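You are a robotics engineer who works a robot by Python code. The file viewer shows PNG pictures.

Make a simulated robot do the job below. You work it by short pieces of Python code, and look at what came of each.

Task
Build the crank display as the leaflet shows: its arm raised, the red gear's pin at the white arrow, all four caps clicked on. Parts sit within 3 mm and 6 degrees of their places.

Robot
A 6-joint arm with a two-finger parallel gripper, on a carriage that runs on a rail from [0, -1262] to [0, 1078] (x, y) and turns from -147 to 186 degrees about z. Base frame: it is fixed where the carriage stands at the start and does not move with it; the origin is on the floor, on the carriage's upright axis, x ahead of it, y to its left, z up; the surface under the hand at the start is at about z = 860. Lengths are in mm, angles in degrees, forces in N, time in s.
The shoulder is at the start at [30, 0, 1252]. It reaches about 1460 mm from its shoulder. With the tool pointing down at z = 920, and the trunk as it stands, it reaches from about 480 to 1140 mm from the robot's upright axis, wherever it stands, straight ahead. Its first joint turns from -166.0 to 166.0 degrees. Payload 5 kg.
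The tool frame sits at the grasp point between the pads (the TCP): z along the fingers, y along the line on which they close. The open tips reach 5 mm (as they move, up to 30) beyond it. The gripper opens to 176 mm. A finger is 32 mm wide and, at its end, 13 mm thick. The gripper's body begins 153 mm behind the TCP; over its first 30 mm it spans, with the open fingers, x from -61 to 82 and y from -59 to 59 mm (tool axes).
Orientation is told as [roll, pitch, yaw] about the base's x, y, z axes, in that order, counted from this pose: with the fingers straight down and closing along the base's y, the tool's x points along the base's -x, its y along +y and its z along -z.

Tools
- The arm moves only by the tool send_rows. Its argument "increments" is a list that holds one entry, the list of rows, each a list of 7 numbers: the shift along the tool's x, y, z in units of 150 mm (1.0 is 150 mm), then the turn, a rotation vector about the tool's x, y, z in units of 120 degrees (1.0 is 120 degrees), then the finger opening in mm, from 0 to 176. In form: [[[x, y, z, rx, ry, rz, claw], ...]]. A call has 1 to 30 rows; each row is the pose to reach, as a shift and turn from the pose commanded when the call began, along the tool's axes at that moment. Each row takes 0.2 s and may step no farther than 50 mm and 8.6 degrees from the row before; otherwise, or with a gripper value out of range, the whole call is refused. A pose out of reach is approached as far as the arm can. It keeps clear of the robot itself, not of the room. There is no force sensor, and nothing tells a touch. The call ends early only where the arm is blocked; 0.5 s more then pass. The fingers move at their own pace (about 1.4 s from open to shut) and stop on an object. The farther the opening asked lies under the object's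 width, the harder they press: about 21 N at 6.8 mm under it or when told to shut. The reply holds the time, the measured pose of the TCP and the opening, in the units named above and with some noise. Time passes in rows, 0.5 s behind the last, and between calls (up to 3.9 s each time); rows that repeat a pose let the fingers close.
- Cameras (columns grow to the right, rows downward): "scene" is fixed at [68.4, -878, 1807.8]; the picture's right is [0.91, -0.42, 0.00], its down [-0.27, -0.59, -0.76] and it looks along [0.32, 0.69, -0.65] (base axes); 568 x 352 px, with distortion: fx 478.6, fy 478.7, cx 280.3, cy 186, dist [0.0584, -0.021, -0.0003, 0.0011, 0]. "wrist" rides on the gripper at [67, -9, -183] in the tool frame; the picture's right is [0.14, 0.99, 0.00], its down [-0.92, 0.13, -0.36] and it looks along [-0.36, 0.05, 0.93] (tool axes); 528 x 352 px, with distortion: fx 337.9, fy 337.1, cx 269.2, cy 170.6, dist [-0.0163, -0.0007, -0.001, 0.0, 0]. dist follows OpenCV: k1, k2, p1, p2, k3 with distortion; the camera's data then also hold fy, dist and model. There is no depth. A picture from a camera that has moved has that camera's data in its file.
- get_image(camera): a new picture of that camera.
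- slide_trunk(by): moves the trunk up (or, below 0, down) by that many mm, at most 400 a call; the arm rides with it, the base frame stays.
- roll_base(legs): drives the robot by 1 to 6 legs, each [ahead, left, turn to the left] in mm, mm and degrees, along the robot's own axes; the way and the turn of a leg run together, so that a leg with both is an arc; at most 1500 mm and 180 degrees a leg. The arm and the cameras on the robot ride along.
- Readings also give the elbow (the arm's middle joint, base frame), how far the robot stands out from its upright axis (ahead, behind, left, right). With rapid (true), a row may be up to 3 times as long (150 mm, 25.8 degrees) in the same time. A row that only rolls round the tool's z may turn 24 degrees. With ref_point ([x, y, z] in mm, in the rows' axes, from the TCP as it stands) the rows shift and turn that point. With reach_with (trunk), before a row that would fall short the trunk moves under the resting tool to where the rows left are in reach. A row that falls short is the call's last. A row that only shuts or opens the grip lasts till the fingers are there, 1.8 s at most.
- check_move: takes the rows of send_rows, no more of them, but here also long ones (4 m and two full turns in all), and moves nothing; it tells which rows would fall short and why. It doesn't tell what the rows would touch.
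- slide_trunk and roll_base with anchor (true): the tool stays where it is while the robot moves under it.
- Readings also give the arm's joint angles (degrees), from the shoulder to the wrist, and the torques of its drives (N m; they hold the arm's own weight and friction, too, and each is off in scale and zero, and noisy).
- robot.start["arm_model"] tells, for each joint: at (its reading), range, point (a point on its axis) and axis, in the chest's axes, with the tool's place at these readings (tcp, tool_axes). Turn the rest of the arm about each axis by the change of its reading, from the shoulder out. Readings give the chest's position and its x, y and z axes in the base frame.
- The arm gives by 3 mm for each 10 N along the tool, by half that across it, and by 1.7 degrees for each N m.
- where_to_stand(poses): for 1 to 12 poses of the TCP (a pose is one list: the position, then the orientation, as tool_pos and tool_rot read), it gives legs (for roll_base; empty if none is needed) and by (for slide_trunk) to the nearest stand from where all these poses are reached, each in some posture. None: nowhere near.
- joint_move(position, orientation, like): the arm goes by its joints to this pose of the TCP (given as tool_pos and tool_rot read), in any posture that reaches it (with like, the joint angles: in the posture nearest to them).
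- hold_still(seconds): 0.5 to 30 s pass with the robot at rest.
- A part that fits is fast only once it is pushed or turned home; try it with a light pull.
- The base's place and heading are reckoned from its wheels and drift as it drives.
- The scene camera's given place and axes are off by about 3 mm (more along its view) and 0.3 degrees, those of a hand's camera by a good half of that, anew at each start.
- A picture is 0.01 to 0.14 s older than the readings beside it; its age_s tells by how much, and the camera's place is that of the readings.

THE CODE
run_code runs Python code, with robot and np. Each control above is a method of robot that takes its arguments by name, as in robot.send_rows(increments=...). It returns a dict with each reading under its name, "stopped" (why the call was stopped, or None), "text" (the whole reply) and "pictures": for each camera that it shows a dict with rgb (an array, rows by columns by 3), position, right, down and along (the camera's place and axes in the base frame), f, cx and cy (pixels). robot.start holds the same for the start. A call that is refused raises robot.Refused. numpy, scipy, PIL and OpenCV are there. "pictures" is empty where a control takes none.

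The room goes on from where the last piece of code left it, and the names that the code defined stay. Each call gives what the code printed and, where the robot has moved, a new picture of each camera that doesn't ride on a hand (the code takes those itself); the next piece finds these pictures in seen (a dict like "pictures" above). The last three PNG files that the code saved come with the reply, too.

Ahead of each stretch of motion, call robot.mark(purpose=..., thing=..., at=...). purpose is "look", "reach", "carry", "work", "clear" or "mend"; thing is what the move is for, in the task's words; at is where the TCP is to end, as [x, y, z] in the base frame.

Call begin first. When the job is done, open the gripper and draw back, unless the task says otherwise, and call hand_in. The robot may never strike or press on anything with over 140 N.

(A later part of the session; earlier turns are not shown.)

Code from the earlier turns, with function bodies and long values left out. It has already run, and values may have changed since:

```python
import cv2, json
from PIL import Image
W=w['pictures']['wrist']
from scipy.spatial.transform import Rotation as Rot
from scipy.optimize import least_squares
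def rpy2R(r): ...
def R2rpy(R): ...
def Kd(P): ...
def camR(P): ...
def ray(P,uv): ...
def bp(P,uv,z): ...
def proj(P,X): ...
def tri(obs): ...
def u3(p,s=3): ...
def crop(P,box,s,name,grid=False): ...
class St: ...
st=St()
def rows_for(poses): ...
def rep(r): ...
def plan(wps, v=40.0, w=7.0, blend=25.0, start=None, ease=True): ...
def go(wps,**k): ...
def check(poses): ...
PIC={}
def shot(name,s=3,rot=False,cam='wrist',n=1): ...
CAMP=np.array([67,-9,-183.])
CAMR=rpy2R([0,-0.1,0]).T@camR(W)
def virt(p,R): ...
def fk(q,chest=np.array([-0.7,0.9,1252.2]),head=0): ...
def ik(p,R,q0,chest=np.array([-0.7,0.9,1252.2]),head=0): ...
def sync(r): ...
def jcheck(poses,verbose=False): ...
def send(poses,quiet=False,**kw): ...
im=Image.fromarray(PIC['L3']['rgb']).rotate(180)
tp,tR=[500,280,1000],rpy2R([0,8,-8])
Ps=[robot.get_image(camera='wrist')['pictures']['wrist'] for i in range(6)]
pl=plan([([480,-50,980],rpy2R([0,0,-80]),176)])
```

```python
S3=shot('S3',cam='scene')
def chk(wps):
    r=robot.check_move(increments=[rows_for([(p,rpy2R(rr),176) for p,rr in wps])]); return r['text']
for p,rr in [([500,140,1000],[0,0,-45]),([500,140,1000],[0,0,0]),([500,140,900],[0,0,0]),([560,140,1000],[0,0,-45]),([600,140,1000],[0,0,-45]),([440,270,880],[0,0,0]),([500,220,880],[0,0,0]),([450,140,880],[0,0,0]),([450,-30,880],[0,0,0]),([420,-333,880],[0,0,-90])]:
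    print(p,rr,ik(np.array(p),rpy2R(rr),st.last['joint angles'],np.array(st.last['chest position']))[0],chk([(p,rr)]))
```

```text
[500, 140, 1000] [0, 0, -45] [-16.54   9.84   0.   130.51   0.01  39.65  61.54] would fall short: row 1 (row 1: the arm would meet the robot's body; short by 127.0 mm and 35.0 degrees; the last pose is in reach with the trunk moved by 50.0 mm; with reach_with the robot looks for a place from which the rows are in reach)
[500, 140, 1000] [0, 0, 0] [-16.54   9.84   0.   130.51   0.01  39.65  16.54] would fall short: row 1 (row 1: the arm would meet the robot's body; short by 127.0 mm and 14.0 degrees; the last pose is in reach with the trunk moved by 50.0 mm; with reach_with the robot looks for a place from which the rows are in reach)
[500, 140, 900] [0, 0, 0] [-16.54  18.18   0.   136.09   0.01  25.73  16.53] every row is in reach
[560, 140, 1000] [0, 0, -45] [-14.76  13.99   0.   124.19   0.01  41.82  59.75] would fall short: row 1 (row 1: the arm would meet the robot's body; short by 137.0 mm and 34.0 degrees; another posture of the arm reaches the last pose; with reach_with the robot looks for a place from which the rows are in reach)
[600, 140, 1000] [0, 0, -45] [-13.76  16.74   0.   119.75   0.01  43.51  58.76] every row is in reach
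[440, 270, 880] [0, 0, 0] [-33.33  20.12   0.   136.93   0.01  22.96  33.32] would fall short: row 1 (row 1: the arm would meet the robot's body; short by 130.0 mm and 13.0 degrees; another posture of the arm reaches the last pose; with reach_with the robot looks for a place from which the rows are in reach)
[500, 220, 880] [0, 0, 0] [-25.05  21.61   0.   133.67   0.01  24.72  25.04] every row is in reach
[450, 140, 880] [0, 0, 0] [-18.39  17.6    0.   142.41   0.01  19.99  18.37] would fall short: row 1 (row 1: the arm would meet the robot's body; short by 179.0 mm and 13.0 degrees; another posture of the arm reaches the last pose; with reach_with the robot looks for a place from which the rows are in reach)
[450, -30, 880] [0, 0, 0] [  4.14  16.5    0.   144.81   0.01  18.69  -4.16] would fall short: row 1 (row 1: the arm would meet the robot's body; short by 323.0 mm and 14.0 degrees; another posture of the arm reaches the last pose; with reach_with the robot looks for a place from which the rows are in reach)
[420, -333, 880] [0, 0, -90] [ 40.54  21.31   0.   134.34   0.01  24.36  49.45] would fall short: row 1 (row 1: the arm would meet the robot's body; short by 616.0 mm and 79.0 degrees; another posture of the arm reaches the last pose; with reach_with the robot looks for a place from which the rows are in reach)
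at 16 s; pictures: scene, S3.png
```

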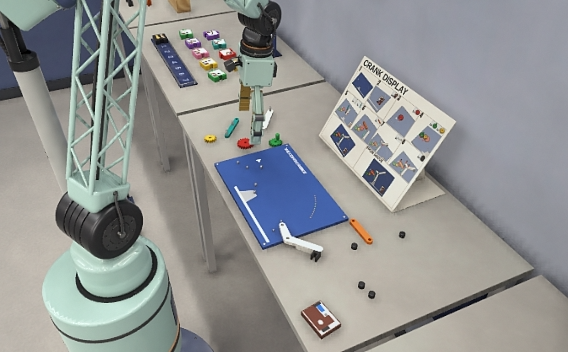

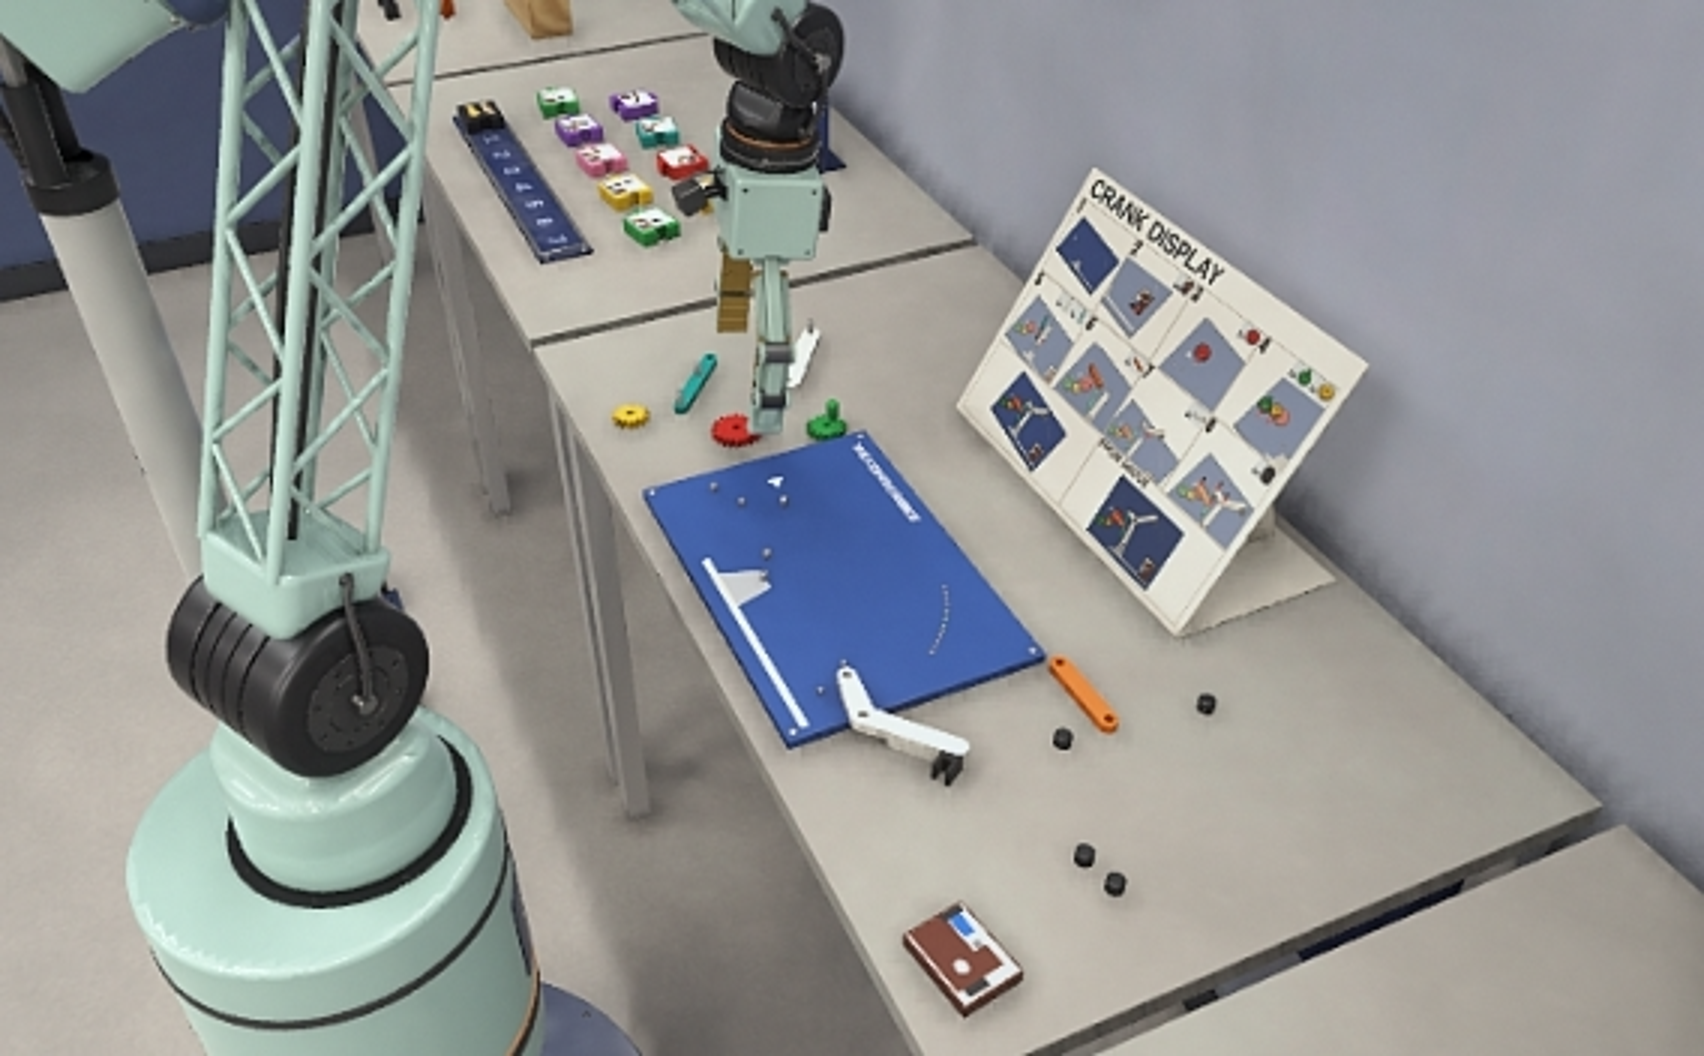

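```python
import re
ch=np.array(st.last['chest position'])
def chkq(qs):
    poses=[(*fk(np.array(q,float),ch),176) for q in qs]
    return robot.check_move(increments=[rows_for(poses)])['text']
for q1 in (-60,-50,-45,-40,-35,-30,-25,-20,-15,-10,-5,0,10,20):
    q2s=list(range(30,-2,-2))
    qs=[[-27,32,0,110,0,38,27],[q1,32,0,110,0,38,-q1]]+[[q1,a,0,125,0,55-a,-q1] for a in q2s]
    t=chkq(qs); m=re.search(r'row (\d+)',t)
    print(q1, (int(m.group(1)), 'first bad q2',q2s[int(m.group(1))-3]) if m else 'ok', t[:90])
```

```text
-60 (2, 'first bad q2', 0) would fall short: row 2, 3, 4, 5, 6, 7, 8, 9, 10, 11, 12, 13, 14, 15, 16, 17, 18 (row 2: t
-50 (5, 'first bad q2', 26) would fall short: row 5, 6, 7, 8, 9, 10, 11, 12, 13, 14, 15, 16, 17, 18 (row 5: the arm wo
-45 (7, 'first bad q2', 22) would fall short: row 7, 8, 9, 10, 11, 12, 13, 14, 15, 16, 17, 18 (row 7: the arm would me
-40 (8, 'first bad q2', 20) would fall short: row 8, 9, 10, 11, 12, 13, 14, 15, 16, 17, 18 (row 8: the arm would meet 
-35 (9, 'first bad q2', 18) would fall short: row 9, 10, 11, 12, 13, 14, 15, 16, 17, 18 (row 9: the arm would meet the
-30 (10, 'first bad q2', 16) would fall short: row 10, 11, 12, 13, 14, 15, 16, 17, 18 (row 10: the arm would meet the r
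-25 (11, 'first bad q2', 14) would fall short: row 11, 12, 13, 14, 15, 16, 17, 18 (row 11: the arm would meet the robot
-20 (11, 'first bad q2', 14) would fall short: row 11, 12, 13, 14, 15, 16, 17, 18 (row 11: the arm would meet the robot
-15 (12, 'first bad q2', 12) would fall short: row 12, 13, 14, 15, 16, 17, 18 (row 12: the arm would meet the robot's b
-10 (13, 'first bad q2', 10) would fall short: row 13, 14, 15, 16, 17, 18 (row 13: the arm would meet the robot's body;
-5 (14, 'first bad q2', 8) would fall short: row 14, 15, 16, 17, 18 (row 14: the arm would meet the robot's body; sho
0 (15, 'first bad q2', 6) would fall short: row 15, 16, 17, 18 (row 15: the arm would meet the robot's body; short b
10 ok every row is in reach
20 ok every row is in reach
at 16 s; pictures: scene
```

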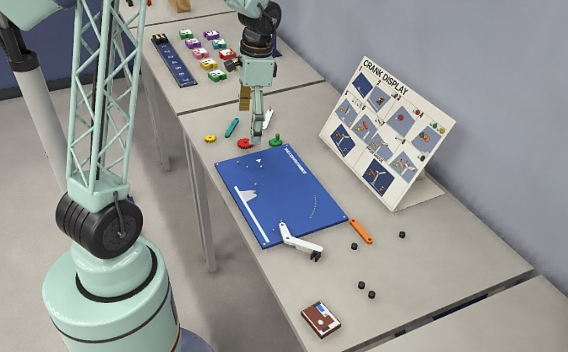

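```python
ok=True
for q1 in (40,60,90):
    t=chkq([[-27,32,0,110,0,38,27],[q1/2,32,0,110,0,38,-q1/2],[q1,32,0,110,0,38,-q1]]+[[q1,a,0,135,0,45-a,-q1] for a in (25,15,5)]); print(q1,t); ok&=('every row' in t)
if ok:
    robot.mark(purpose='reach',thing='coffee machine tile',at=[420,-333,880])
    r=robot.roll_base(legs=[[0,0,40]],anchor=True); print(r['text']); sync(r)
    P=shot('B4',n=4)
```

```text
40 every row is in reach
60 every row is in reach
90 every row is in reach
clock: 22.5
tool_pos: [500.3, 265.4, 999.2]
tool_rot: [-0.1, 7.3, -12.2]
opening: 176.2
joint angles: [15.1, 15.8, 0.0, 121.8, 5.6, 48.4, 32.8]
joint torques: [1.83, -38.99, -1.17, -16.53, -0.05, 0.54, -0.08]
elbow: [225.4, 109.7, 1647.6]
trunk travel left (down, up): [-1.0, 349.0]
robot x, y, heading: [1.2, 0.5, 39.7]
stands out: [941.0, 1059.0, 1091.0, 1233.0]
chest position: [0.0, 0.6, 1034.1]
chest axes: [[0.7683, 0.6401, -0.0001], [-0.6401, 0.7683, -0.0001], [0.0, 0.0001, 1.0]]
at 22 s; pictures: scene, B4.png
```

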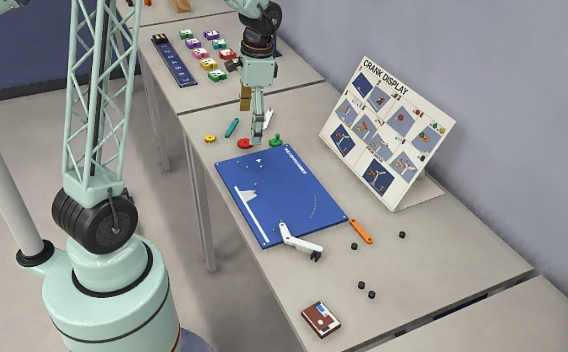

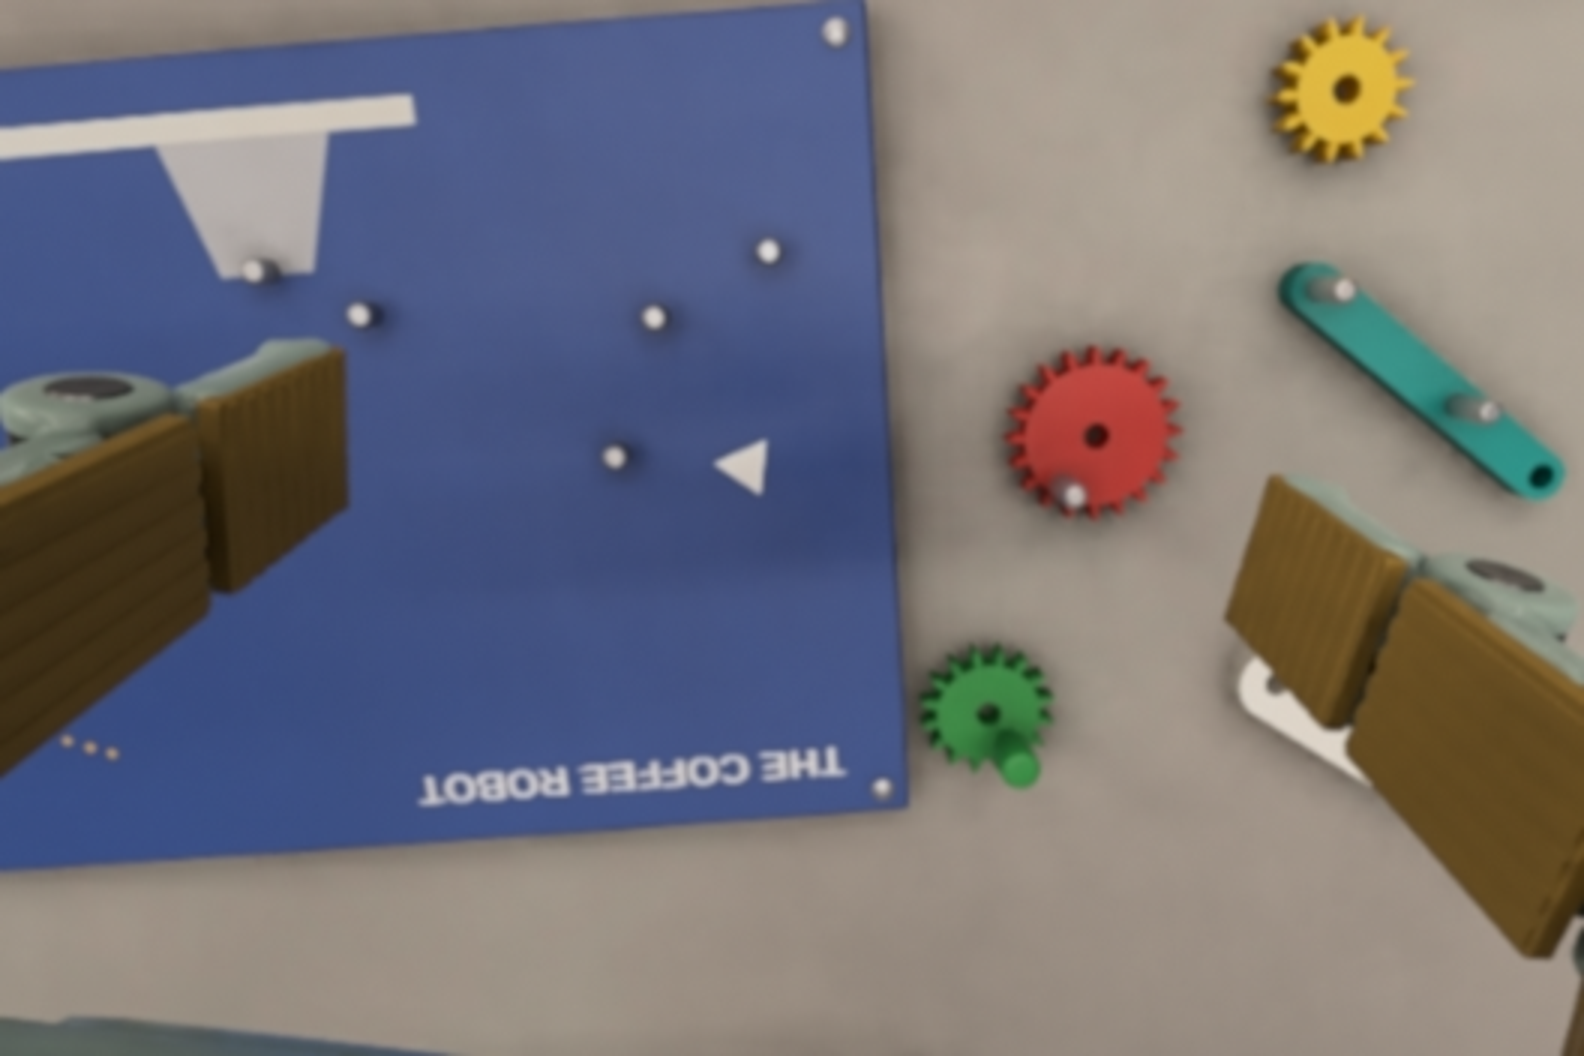

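```python
def go(wps,quiet=False,**k):
    pl=plan(wps,**k)
    sub=pl if len(pl)<=30 else [pl[i] for i in np.linspace(0,len(pl)-1,30).round().astype(int)]
    t=robot.check_move(increments=[rows_for(sub)])['text']
    if 'every row is in reach' not in t: raise RuntimeError(t)
    r=send(pl,quiet=quiet)
    if any('out of reach' in k for k in r) or r['stopped']: raise RuntimeError('short')
    return r
robot.mark(purpose='look',thing='board pins for the machine tile',at=[480,-50,980])
go([([500,140,1000],rpy2R([0,0,-45]),176)])
P=shot('B5',n=4)
go([([480,-50,980],rpy2R([0,0,-80]),176)])
P=shot('B6',n=4)
```

```text
t 24.2 cmd [ 500.  140. 1000.] [  0.   0. -45.] g 176 | meas [501.1, 139.6, 999.2] [0.1, 0.1, -45.1] open 176.2 d [ 1.1 -0.4 -0.8] 
   q [25.7, 9.9, 0.0, 130.3, 0.1, 39.7, 59.1] tau [0.34, -31.96, -1.1, -16.44, 0.08, 0.01, -0.19]
t 26.1 cmd [480. -50. 980.] [  0.   0. -80.] g 176 | meas [480.8, -50.4, 982.7] [0.1, 0.2, -79.9] open 176.2 d [ 0.8 -0.4  2.7] 
   q [48.6, 9.4, 0.0, 134.6, 0.4, 36.1, 70.8] tau [2.04, -30.75, -1.09, -15.26, 0.21, 0.05, -0.38]
at 26 s; pictures: scene, B5.png, B6.png
```

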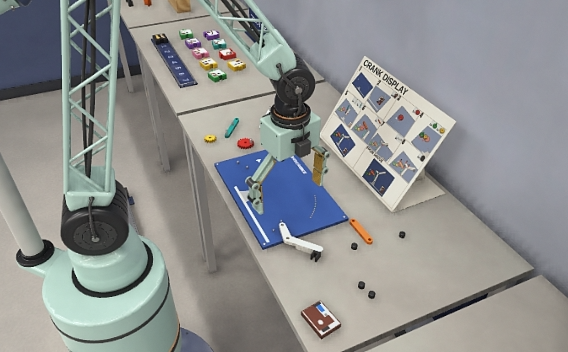

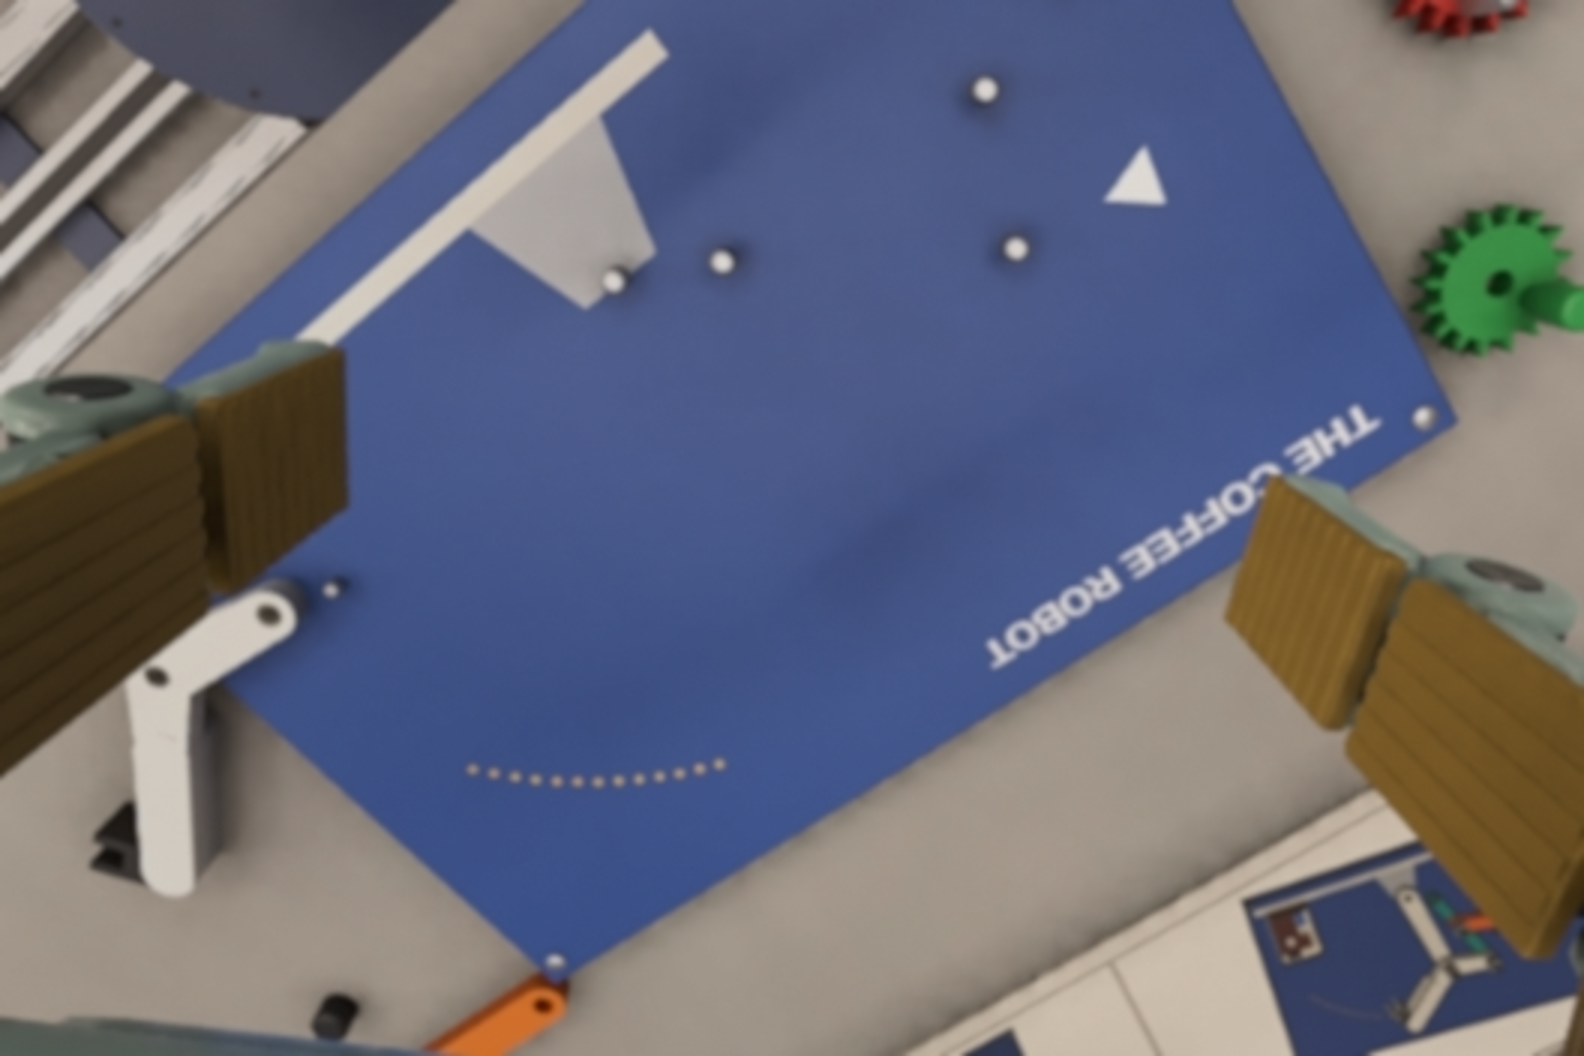

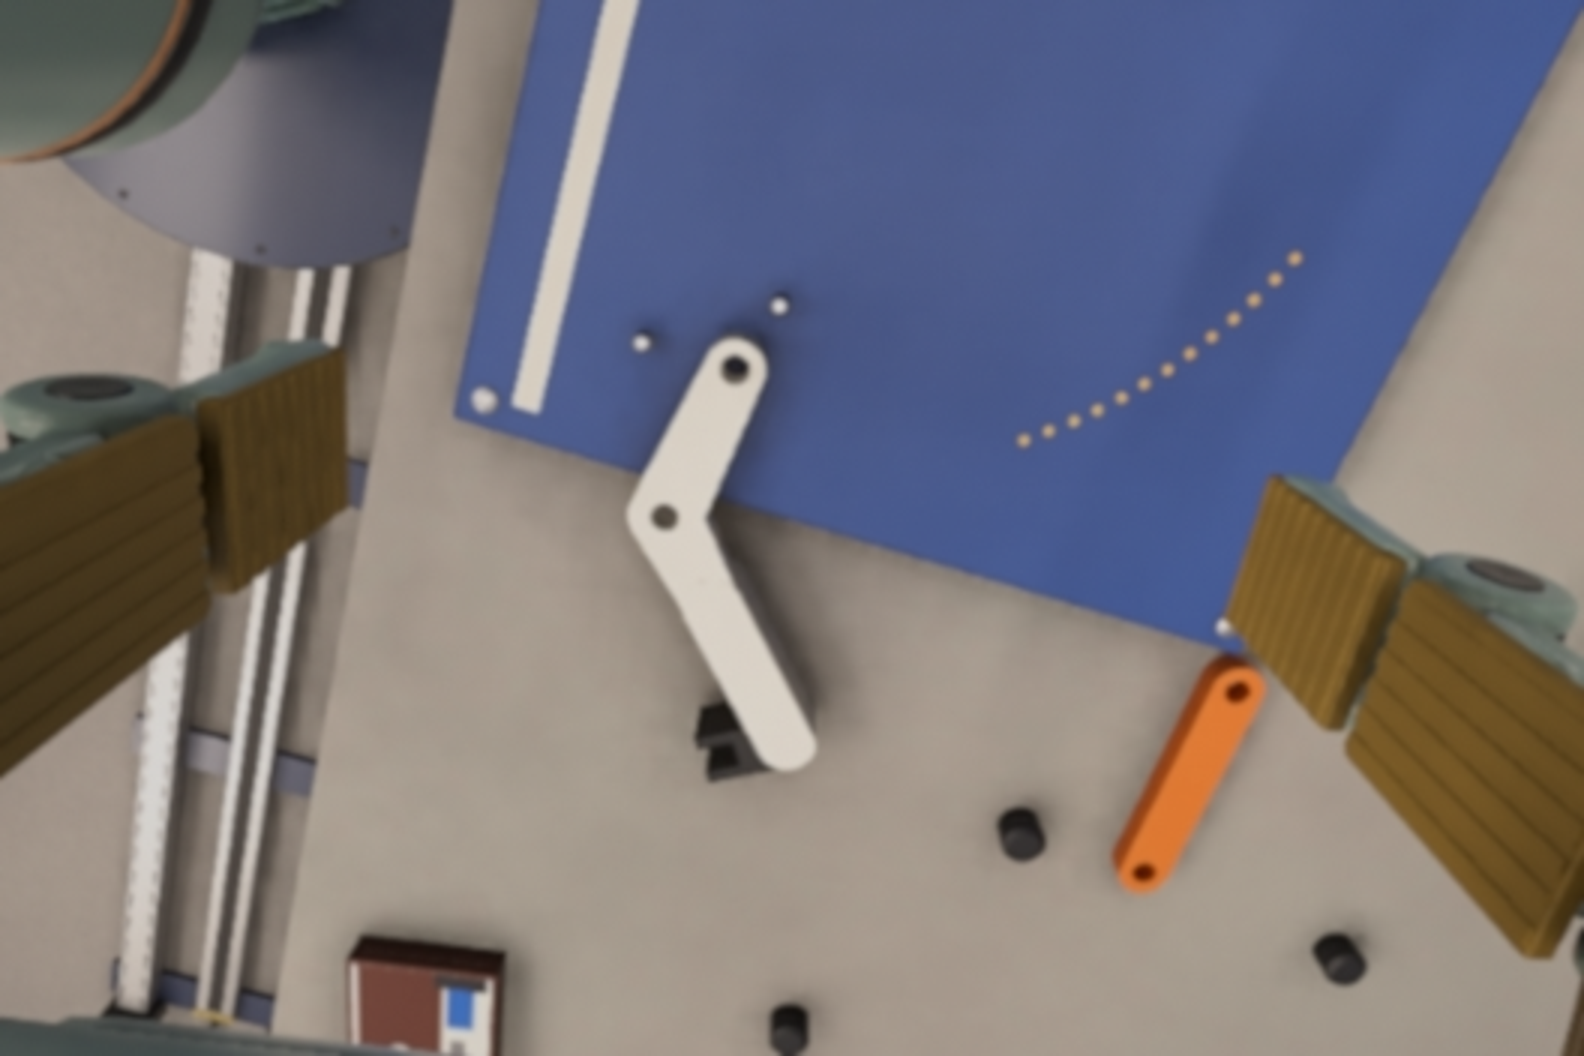

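```python
from scipy.ndimage import map_coordinates, gaussian_filter, label
PIC['W0']=W; W['cmd']=(np.array([560.,-385.4,1180.]),rpy2R([0,0,0]),176)
for k in ('B1','B5','B6'):
    P=PIC[k]; p,R,g=P['cmd']; print(k, R.T@(P['position']-p), Rot.from_matrix((R@CAMR).T@camR(P)).as_rotvec(degrees=True))
r=st.last; R=rpy2R(r['tool_rot']); print('reading', R.T@(P['position']-r['tool_pos']), Rot.from_matrix((R@CAMR).T@camR(P)).as_rotvec(degrees=True))
print('fk',fk(r['joint angles'],np.array(r['chest position']),r['robot x, y, heading'][2])[0])
def img(P): return P.get('rgbf',P['rgb']).astype(float)
def blob(P,uv,rad=6,sign=1,ch=None,fr=.5):
    I=img(P); I=I.mean(2) if ch is None else I@np.array(ch,float)
    uv=np.array(uv,float)
    for it in range(2):
        g=np.arange(-rad,rad+.01,.25); X,Y=np.meshgrid(g,g)
        A=sign*map_coordinates(I,[uv[1]+Y,uv[0]+X],order=3,mode='nearest'); rr=np.hypot(X,Y)
        ring=(rr>rad*.8)&(rr<=rad); bg=np.median(A[ring]); pk=A[rr<rad*.5].max()
        th=bg+fr*(pk-bg); L,n=label((A>th)&(rr<=rad)); iy,ix=np.unravel_index(np.argmax(np.where(rr<rad*.5,A,-1e9)),A.shape)
        m=L==L[iy,ix]; w=np.clip(A-th,0,.25*(pk-bg))*m
        uv=uv+[(X*w).sum()/w.sum(),(Y*w).sum()/w.sum()]
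    return uv,2*np.sqrt(m.sum()/16/np.pi)
def edgepts(P,a,b,half=3.,n=None,ch=None,trim=3.,sign=0):
    I=img(P); I=I.mean(2) if ch is None else I@np.array(ch,float)
    a=np.array(a,float);b=np.array(b,float);L=np.linalg.norm(b-a);t=(b-a)/L;nn=np.array([-t[1],t[0]])
    ss=np.linspace(trim,L-trim,n or max(4,int(L/2))); g=np.arange(-half,half+.01,.1)
    XY=a+ss[:,None,None]*t+g[None,:,None]*nn
    A=map_coordinates(I,[XY[...,1],XY[...,0]],order=3,mode='nearest'); D=np.gradient(A,axis=1)
    sg=sign or np.sign(D.sum()); D=np.clip(D*sg,0,None); w=np.clip(D-.5*D.max(1,keepdims=True),0,None)
    off=(w*g).sum(1)/(w.sum(1)+1e-9)
    return a+ss[:,None]*t+off[:,None]*nn
def r180(p): return (1583-p[0],1055-p[1])
ap=dict(
 pR=[('B4',(614,457)),('B5',(1016,248))],pY=[('B4',(654,317)),('B5',(985,90))],pT=[('B4',(359,314)),('B5',(722,262))],pW=[('B4',(254,270)),('B5',(613,281))],
 pB2=[('B5',(331,590)),('B6',(779,305))],sTL=[('B4',(882,788)),('B5',(1424,417))],arr=[('B4',(713,464)),('B5',(1102,202))],cTL=[('B4',(908,806)),('B5',(1458,421))],
 bar=[('B4',(412,94)),('B5',(651,28))],d0=[('B5',(720,764)),('B6',(1295,258))],d12=[('B5',(472,769)),('B6',(1023,440))],fh1=[('B5',(268,614)),('B6',(735,368))],fh2=[('B5',(156,677)),('B6',(664,517))])
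for k,v in ap.items(): print(k,*tri([(PIC[n],u3(p)) for n,p in v]))
```

```text
B1 [  67.33   -7.92 -182.3 ] [-0.22 -0.14  0.01]
B5 [  64.77   -9.48 -182.8 ] [-0.03  0.05  0.15]
B6 [  65.28   -7.99 -183.  ] [ 0.18  0.03 -0.07]
reading [  66.46   -8.28 -180.08] [-0.   -0.12 -0.02]
fk [480.6  -50.51 980.64]
pR [511.84 206.58 881.13] [array([-0.  ,  0.02]), array([-0.01, -0.02])]
pY [470.83 223.27 879.55] [array([-0.  ,  0.27]), array([-0.13, -0.27])]
pT [463.25 136.04 880.56] [array([0.01, 0.25]), array([-0.13, -0.22])]
pW [448.17 106.75 879.18] [array([0.01, 0.21]), array([-0.12, -0.18])]
pB2 [467.78 -34.21 880.05] [array([-0.12, -0.1 ]), array([0.18, 0.04])]
sTL [636.83 283.05 871.98] [array([-0. ,  0.1]), array([-0.06, -0.1 ])]
arr [518.76 235.52 868.57] [array([ 0., -0.]), array([0., 0.])]
cTL [645.58 291.82 870.47] [array([-0.01,  0.21]), array([-0.11, -0.19])]
bar [402.17 159.28 872.79] [array([0.02, 0.19]), array([-0.11, -0.18])]
d0 [601.89  22.09 873.33] [array([-0.26, -0.4 ]), array([0.61, 0.19])]
d12 [549.03 -50.87 874.11] [array([-0.17, -0.22]), array([0.33, 0.11])]
fh1 [461.07 -53.84 885.07] [array([0.01, 0.01]), array([-0.02, -0.  ])]
fh2 [ 454.05 -103.4   884.3 ] [array([-0.13, -0.09]), array([0.17, 0.03])]
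at 26 s; pictures: none, as the robot has not moved
```

```python
ZB=871.0
def ortho(P,c,half,z,res=.25,ch=(1,0,0),order=1):
    g=np.arange(-half,half+res/2,res); X,Y=np.meshgrid(g,g,indexing='ij')
    uv=fproj(P,np.c_[c[0]+X.ravel(),c[1]+Y.ravel(),np.full(X.size,z)])
    I=img(P)@np.array(ch,float)
    return map_coordinates(I,[uv[:,1],uv[:,0]],order=order,mode='constant',cval=0).reshape(X.shape).astype(np.float32)
def fproj(P,X,Rc=None,pos=None):
    Rc=camR(P) if Rc is None else Rc; pos=P['position'] if pos is None else pos
    c=(np.asarray(X,float).reshape(-1,3)-pos)@Rc; x=c[:,0]/c[:,2];y=c[:,1]/c[:,2];k1,k2,p1,p2,k3=P['dist'];r2=x*x+y*y;f=1+k1*r2+k2*r2*r2
    return np.c_[P['f']*(x*f+2*p1*x*y+p2*(r2+2*x*x))+P['cx'],P['fy']*(y*f+p1*(r2+2*y*y)+2*p2*x*y)+P['cy']]
def topview(P,c,half,z,name=None,res=.2,marks=(),grid=10):
    # x up, y left
    g=np.arange(half,-half-res/2,-res); X,Y=np.meshgrid(g,g,indexing='ij')
    uv=fproj(P,np.c_[c[0]+X.ravel(),c[1]+Y.ravel(),np.full(X.size,z)]).astype(np.float32)
    O=cv2.remap(img(P).astype(np.float32),uv[:,0].reshape(X.shape),uv[:,1].reshape(X.shape),cv2.INTER_CUBIC).clip(0,255).astype(np.uint8).copy()
    f=lambda p:(int(round((c[1]+half-p[1])/res)),int(round((c[0]+half-p[0])/res)))
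    if grid:
        for x in np.arange(np.ceil((c[0]-half)/grid)*grid,c[0]+half,grid):
            cv2.putText(O,'%d'%x,(0,f((x,0))[1]+4),0,.4,(255,255,0),1)
            for y in np.arange(np.ceil((c[1]-half)/grid)*grid,c[1]+half,grid): cv2.circle(O,f((x,y)),1,(0,255,255),-1)
        for y in np.arange(np.ceil((c[1]-half)/grid)*grid,c[1]+half,grid): cv2.putText(O,'%d'%y,(f((0,y))[0]-12,12),0,.4,(255,255,0),1)
    for m in marks:
        if len(m)==3: cv2.circle(O,f(m),int(round(m[2]/res)),(255,0,255),1,cv2.LINE_AA)
        cv2.drawMarker(O,f(m),(255,0,255),cv2.MARKER_CROSS,8,1)
    if name: Image.fromarray(O).save(name)
    return O
LM={}  # name -> dict(kind,X,ref,uv,half,zg)
def addpatch(n,ref,p3,half): 
    uv=u3(p3); LM[n]=dict(kind='patch',X=bp(PIC[ref],uv,ZB),ref=ref,uv=uv,half=half,zg='b')
def addpin(n,ref,p3,z,zg): LM[n]=dict(kind='pin',X=bp(PIC[ref],u3(p3),z),zg=zg)
addpatch('arrow','B4',(748,466),14); addpatch('barL','B4',(405,110),10); addpatch('trapL','B4',(326,128),8); addpatch('trapR','B4',(160,143),8)
for i,p in enumerate([(800,765),(690,772),(580,780),(465,788)]): addpatch('txt%d'%i,'B4',p,15)
addpatch('barR','B6',(528,400),8.5)
for i,p in enumerate([(1295,258),(1275,279),(1254,300),(1233,319),(1212,337),(1190,354),(1167,370),(1144,384),(1121,398),(1097,410),(1074,421),(1049,431),(1023,440)]):
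    if i in (0,1,2,4,6,8,10,12): LM['d%d'%i]=dict(kind='dot',X=bp(PIC['B6'],u3(p),ZB),zg='b')
for n,p in dict(pR=(614,457),pY=(654,317),pG=(768,251),pT=(359,314),pW=(254,270)).items(): addpin(n,'B4',p,880,n)
addpin('pB1','B6',(641,342),878,'pB');addpin('pB2','B6',(779,305),878,'pB')
def occl(P,uv):
    # fingers and body in the wrist picture, roughly by colour
    return False
def detect(P,names=None,search=5.,minsc=.93):
    out={}; H,Wd=P['rgb'].shape[:2]
    for n,L in LM.items():
        if names is not None and n not in names: continue
        if L.get('gone') and names is None: continue
        uv=fproj(P,L['X'])[0]; dist=np.linalg.norm(L['X']-P['position']); sc=P['f']/dist
        if not(6<uv[0]<Wd-7 and 6<uv[1]<H-7) or (L['X']-P['position'])@P['along']<0: continue
        if L['kind']=='patch':
            Pr=PIC[L['ref']]; c0=bp(Pr,L['uv'],ZB); T=ortho(Pr,c0,L['half'],ZB,order=3); O=ortho(P,L['X'],L['half']+search,ZB,order=3)
            M=cv2.matchTemplate(O,T,cv2.TM_CCOEFF_NORMED); i,j=np.unravel_index(M.argmax(),M.shape)
            if M[i,j]<minsc or not(0<i<M.shape[0]-1 and 0<j<M.shape[1]-1): continue
            di=.5*(M[i-1,j]-M[i+1,j])/(M[i-1,j]-2*M[i,j]+M[i+1,j]); dj=.5*(M[i,j-1]-M[i,j+1])/(M[i,j-1]-2*M[i,j]+M[i,j+1])
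            out[n]=fproj(P,[L['X'][0]+(i+di)*.25-search,L['X'][1]+(j+dj)*.25-search,ZB])[0]
        else:
            rad=(3.4 if L['kind']=='dot' else 7.)*sc
            try: q,d=blob(P,uv,rad=rad,ch=(1,0,0),fr=.55)
            except Exception: continue
            I=img(P); col=I[int(round(q[1]))%H,int(round(q[0]))%Wd]; d=d/sc
            ring=np.array([I[int(np.clip(q[1]+1.3*rad*np.sin(a),0,H-1)),int(np.clip(q[0]+1.3*rad*np.cos(a),0,Wd-1))] for a in np.arange(0,6.28,.5)])
            blue=np.mean(ring[:,2]>ring[:,0]+12)
            if np.linalg.norm(q-uv)/sc<search and ((L['kind']=='dot' and 2<d<5.5 and col[0]>105 and col[0]>col[2] and blue>.6) or (L['kind']=='pin' and 3<d<8.5 and col[0]>135 and col[2]>120 and (blue>.5 or n=='pW'))): out[n]=q
    return out
OBS={}
for k in ('W0','B1','B2','B3','B4','B5','B6'):
    PIC[k]['raw']=(np.array(PIC[k]['position']).copy(),camR(PIC[k]))
    OBS[k]=detect(PIC[k]); print(k,{n:np.round(q-fproj(PIC[k],LM[n]['X'])[0],1).tolist() for n,q in OBS[k].items()})
```

```text
W0 {}
B1 {'arrow': [0.1, -0.3], 'barL': [0.1, -0.8], 'trapL': [-0.0, -0.7], 'trapR': [0.0, -0.6], 'txt0': [0.1, -0.2], 'txt1': [0.1, -0.3], 'txt2': [0.0, -0.3], 'txt3': [-0.0, -0.5], 'pR': [0.2, -0.5], 'pY': [0.1, -0.4], 'pG': [0.4, -0.5], 'pT': [-0.2, -0.5], 'pW': [-0.9, -0.8]}
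B2 {'arrow': [1.3, 0.4], 'barL': [1.4, 0.0], 'trapL': [1.4, -0.0], 'trapR': [1.2, -0.0], 'txt0': [1.3, 0.7], 'txt1': [1.2, 0.7], 'txt2': [1.0, 0.6], 'txt3': [0.9, 0.6], 'd0': [-0.8, 1.2], 'd1': [-0.8, 1.2], 'd2': [-0.8, 1.1], 'pR': [1.4, 0.3], 'pY': [1.3, 0.2], 'pG': [1.6, 0.0], 'pT': [1.1, 0.3], 'pW': [0.4, -0.0]}
B3 {'arrow': [0.8, 0.4], 'barL': [0.6, 0.3], 'trapL': [0.5, 0.3], 'trapR': [0.4, 0.4], 'txt0': [1.0, 0.5], 'txt1': [0.9, 0.5], 'txt2': [0.8, 0.5], 'txt3': [0.7, 0.6], 'd0': [-0.9, 1.5], 'd1': [-0.8, 1.5], 'd2': [-0.8, 1.4], 'pR': [0.8, 0.4], 'pY': [0.6, 0.3], 'pG': [0.8, 0.2], 'pT': [0.4, 0.6]}
B4 {'arrow': [0.0, 0.0], 'barL': [-0.0, 0.0], 'trapL': [0.0, 0.0], 'trapR': [0.0, 0.0], 'txt0': [-0.0, 0.0], 'txt1': [0.0, 0.0], 'txt2': [0.0, 0.0], 'txt3': [0.0, -0.0], 'd0': [-1.6, 0.8], 'd1': [-1.4, 0.8], 'd2': [-1.5, 0.7], 'pR': [0.0, -0.1], 'pY': [-0.1, -0.0], 'pG': [0.1, -0.1], 'pT': [-0.3, 0.1]}
B5 {'arrow': [0.3, 0.3], 'barL': [0.3, 0.2], 'trapL': [0.3, 0.0], 'trapR': [0.4, -0.1], 'txt0': [0.2, -0.0], 'txt1': [0.2, -0.1], 'txt2': [0.2, -0.1], 'txt3': [0.3, -0.1], 'd0': [-0.6, 1.2], 'd1': [-0.7, 1.1], 'd2': [-0.5, 1.2], 'd4': [-0.7, 1.1], 'd6': [-0.5, 1.1], 'd8': [-0.6, 1.0], 'd10': [-0.8, 1.0], 'd12': [-0.6, 1.2], 'pR': [0.4, -0.0], 'pY': [0.2, 0.3], 'pT': [0.3, 0.3], 'pW': [-0.3, 0.5], 'pB2': [-0.6, 0.9]}
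B6 {'barR': [0.0, -0.0], 'd0': [-0.1, 0.0], 'd1': [-0.0, -0.0], 'd2': [-0.1, -0.1], 'd4': [-0.2, -0.2], 'd6': [0.1, -0.2], 'd8': [0.1, -0.3], 'd10': [-0.1, -0.1], 'd12': [0.2, -0.0], 'pB1': [-0.0, 0.3], 'pB2': [-0.0, 0.3]}
at 26 s; pictures: none, as the robot has not moved
```

```python
HE=np.zeros(6)   # correction of the camera mount, in camera axes (mm, deg)
def applyd(pos,Rc,he,d):
    # he in camera axes; d = world shift and world rotation about the TCP
    tcp=pos-Rc@CAMR.T@CAMP
    pos=pos+Rc@he[:3]; Rc=Rc@Rot.from_rotvec(he[3:],degrees=True).as_matrix()
    D=Rot.from_rotvec(d[3:],degrees=True).as_matrix()
    return tcp+d[:3]+D@(pos-tcp), D@Rc
def setpose(P,pos,Rc):
    P['position']=pos; P['right'],P['down'],P['along']=Rc[:,0],Rc[:,1],Rc[:,2]
def toolpose(P):
    Rc=camR(P)@Rot.from_rotvec(HE[3:],degrees=True).as_matrix().T; pos=P['position']-Rc@HE[:3]; R=Rc@CAMR.T
    return pos-R@CAMP,R
def BA(keys=None,verbose=True,sp=.6,sr=.12):
    global HE,ZB
    keys=keys or [k for k in OBS if len(OBS[k])>=2]
    names=[n for n in LM if any(n in OBS[k] for k in keys)]; zg=sorted({LM[n]['zg'] for n in names})
    z0=[np.mean([LM[n]['X'][2] for n in names if LM[n]['zg']==g]) for g in zg]
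    x0=np.r_[HE,np.ravel([LM[n]['X'][:2] for n in names]),z0,np.ravel([PIC[k].get('dlt',np.zeros(6)) for k in keys])]
    nl=len(names); idx={k:[names.index(n) for n in OBS[k] if n in names] for k in keys}; uvs={k:np.array([OBS[k][n] for n in OBS[k] if n in names]) for k in keys}
    ws={k:np.array([1/(.12 if LM[n]['kind']!='pin' else .25) for n in OBS[k] if n in names])[:,None] for k in keys}; zi=[zg.index(LM[n]['zg']) for n in names]
    def un(x):
        z=x[6+2*nl:6+2*nl+len(zg)]; return x[:6],np.c_[x[6:6+2*nl].reshape(-1,2),z[zi]],x[6+2*nl+len(zg):].reshape(-1,6),z
    def f(x):
        he,X,d,z=un(x); r=[he[:3]/1.7,he[3:]/.2,(d/[sp,sp,sp,sr,sr,sr]).ravel(),(z-z0)/20]
        for k,dk in zip(keys,d):
            pos,Rc=applyd(*PIC[k]['raw'],he,dk); r.append(((fproj(PIC[k],X[idx[k]],Rc,pos)-uvs[k])*ws[k]).ravel())
        return np.concatenate(r)
    s=least_squares(f,x0,loss='soft_l1',f_scale=2.); he,X,d,z=un(s.x); HE=he.copy()
    sd=np.sqrt(np.diag(np.linalg.inv(s.jac.T@s.jac)))
    for n,x in zip(names,X): LM[n]['X']=x.copy()
    ZB=z[zg.index('b')]
    for k,dk in zip(keys,d):
        setpose(PIC[k],*applyd(*PIC[k]['raw'],he,dk)); PIC[k]['dlt']=dk.copy()
        p,R=toolpose(PIC[k]); cp,cR,_=PIC[k]['cmd']
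        if verbose: print(k,'n',len(idx[k]),'rms %.2f'%np.sqrt(np.mean((fproj(PIC[k],X[idx[k]])-uvs[k])**2)),'dlt',dk,'true-cmd',p-cp,Rot.from_matrix(R@cR.T).as_rotvec(degrees=True))
    print('HE',HE,'sd',sd[:6],'ZB %.2f'%ZB,'sdz',sd[6+2*nl+zg.index('b')])
    if verbose: print({n:np.round(LM[n]['X'],2).tolist() for n in names if n[0] in 'pa'})
BA()
for k in OBS:
    if k!='W0': OBS[k]=detect(PIC[k],search=3)
BA()
```

```text
B1 n 13 rms 0.05 dlt [ 0.3   0.35 -0.08 -0.02 -0.05  0.04] true-cmd [ 0.75  0.98 -0.58] [-0.15 -0.27 -0.01]
B2 n 16 rms 0.03 dlt [-0.04 -0.8  -0.62 -0.02  0.1   0.05] true-cmd [ 0.98 -1.03 -0.64] [ 0.03 -0.04 -0.06]
B3 n 15 rms 0.03 dlt [-0.2  -0.26 -0.36  0.   -0.01 -0.08] true-cmd [0.21 0.05 0.58] [-0.02 -0.03 -0.08]
B4 n 15 rms 0.02 dlt [ 0.06  0.44  0.32  0.03  0.01 -0.01] true-cmd [ 1.12  0.25 -0.36] [-0.03 -0.08  0.07]
B5 n 21 rms 0.05 dlt [-0.08  0.33  0.29  0.01  0.03  0.06] true-cmd [ 1.34 -1.51  0.12] [ 0.07 -0.05 -0.06]
B6 n 11 rms 0.02 dlt [-0.02 -0.15  0.41  0.02 -0.04 -0.04] true-cmd [ 1.21 -1.08  0.2 ] [0.2  0.01 0.03]
HE [-0.41  0.76  0.1   0.25  0.05 -0.  ] sd [1.13 1.31 1.58 0.13 0.1  0.17] ZB 872.41 sdz 2.5469365064927802
{'arrow': [518.99, 247.27, 872.41], 'pR': [511.19, 207.1, 881.51], 'pY': [470.01, 223.77, 881.33], 'pG': [453.39, 259.31, 879.45], 'pT': [462.62, 136.59, 881.58], 'pW': [447.45, 107.53, 881.57], 'pB1': [433.49, -56.36, 878.87], 'pB2': [467.44, -34.45, 878.87]}
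B1 n 13 rms 0.04 dlt [ 0.27  0.32 -0.07 -0.01 -0.06  0.04] true-cmd [ 0.73  0.95 -0.56] [-0.14 -0.27 -0.01]
B2 n 16 rms 0.03 dlt [-0.04 -0.79 -0.61 -0.03  0.11  0.04] true-cmd [ 0.99 -1.02 -0.63] [ 0.03 -0.04 -0.06]
B3 n 16 rms 0.03 dlt [-0.18 -0.24 -0.37 -0.01  0.   -0.08] true-cmd [0.24 0.06 0.57] [-0.02 -0.02 -0.08]
B4 n 16 rms 0.03 dlt [ 0.06  0.44  0.3   0.03  0.01 -0.01] true-cmd [ 1.12  0.25 -0.37] [-0.03 -0.08  0.07]
B5 n 21 rms 0.05 dlt [-0.09  0.33  0.28  0.01  0.02  0.06] true-cmd [ 1.33 -1.51  0.12] [ 0.07 -0.06 -0.06]
B6 n 11 rms 0.02 dlt [-0.02 -0.14  0.42  0.02 -0.04 -0.05] true-cmd [ 1.21 -1.07  0.2 ] [0.2  0.01 0.03]
HE [-0.44  0.73  0.04  0.25  0.04 -0.  ] sd [1.13 1.3  1.57 0.13 0.1  0.17] ZB 872.57 sdz 2.5439445611365596
{'arrow': [518.92, 247.23, 872.57], 'pR': [511.12, 207.07, 881.66], 'pY': [469.96, 223.74, 881.48], 'pG': [453.35, 259.27, 879.81], 'pT': [462.56, 136.59, 881.75], 'pW': [447.36, 107.54, 881.73], 'pB1': [433.45, -56.3, 879.02], 'pB2': [467.38, -34.4, 879.02]}
at 26 s; pictures: none, as the robot has not moved
```

```python
setpose(W,*applyd(*W['raw'],HE,np.zeros(6)))
fh1=[(PIC['B5'],blob(PIC['B5'],u3((268,614)),5.5,-1)[0]),(PIC['B6'],blob(PIC['B6'],u3((735,368)),7,-1)[0])]
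fh2=[(PIC['B5'],blob(PIC['B5'],u3((156,677)),5.5,-1)[0]),(PIC['B6'],blob(PIC['B6'],u3((664,517)),7,-1)[0])]
print(tri(fh1),tri(fh2))
print(tri(fh2+[(W,blob(W,u3((1465,127)),5,-1)[0])]))
topview(PIC['B6'],(470,-120),100,884,'a.png',res=.2)
crop(PIC['B5'],(10,180,130,320),9,'b.png')
# leaflet view from above -> board
im=np.array(Image.fromarray(PIC['L2']['rgb']).rotate(180))
src=np.float32([[ (x+.5)/11-.5+245,(y+.5)/11-.5+225] for x,y in [(97,90),(1327,100),(1245,835),(68,842)]])
Hm=cv2.getPerspectiveTransform(src,np.float32([[0,0],[1600,0],[1600,1040],[0,1040]]))
Image.fromarray(cv2.warpPerspective(im,Hm,(1600,1040),flags=cv2.INTER_CUBIC)).save('c.png')
for k,p in [('B4',(908,806)),('B4',(864,2)),('B6',(455,415)),('B6',(1236,652)),('B5',(556,980))]: print(bp(PIC[k],u3(p),ZB))
```

```text
(array([460.84, -53.93, 884.08]), [array([-0.04, -0.04]), array([0.06, 0.01])]) (array([ 453.63, -103.74,  882.71]), [array([-0.07, -0.05]), array([0.1 , 0.02])])
(array([ 453.6 , -103.52,  883.05]), [array([-0.15, -0.02]), array([ 0.08, -0.08]), array([-0.04,  0.04])])
[643.27 292.02 872.57]
[386.07 292.28 872.57]
[385.78 -95.74 872.57]
[642.55 -96.32 872.57]
[642.67 -94.93 872.57]
at 26 s; pictures: a.png, b.png, c.png
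```

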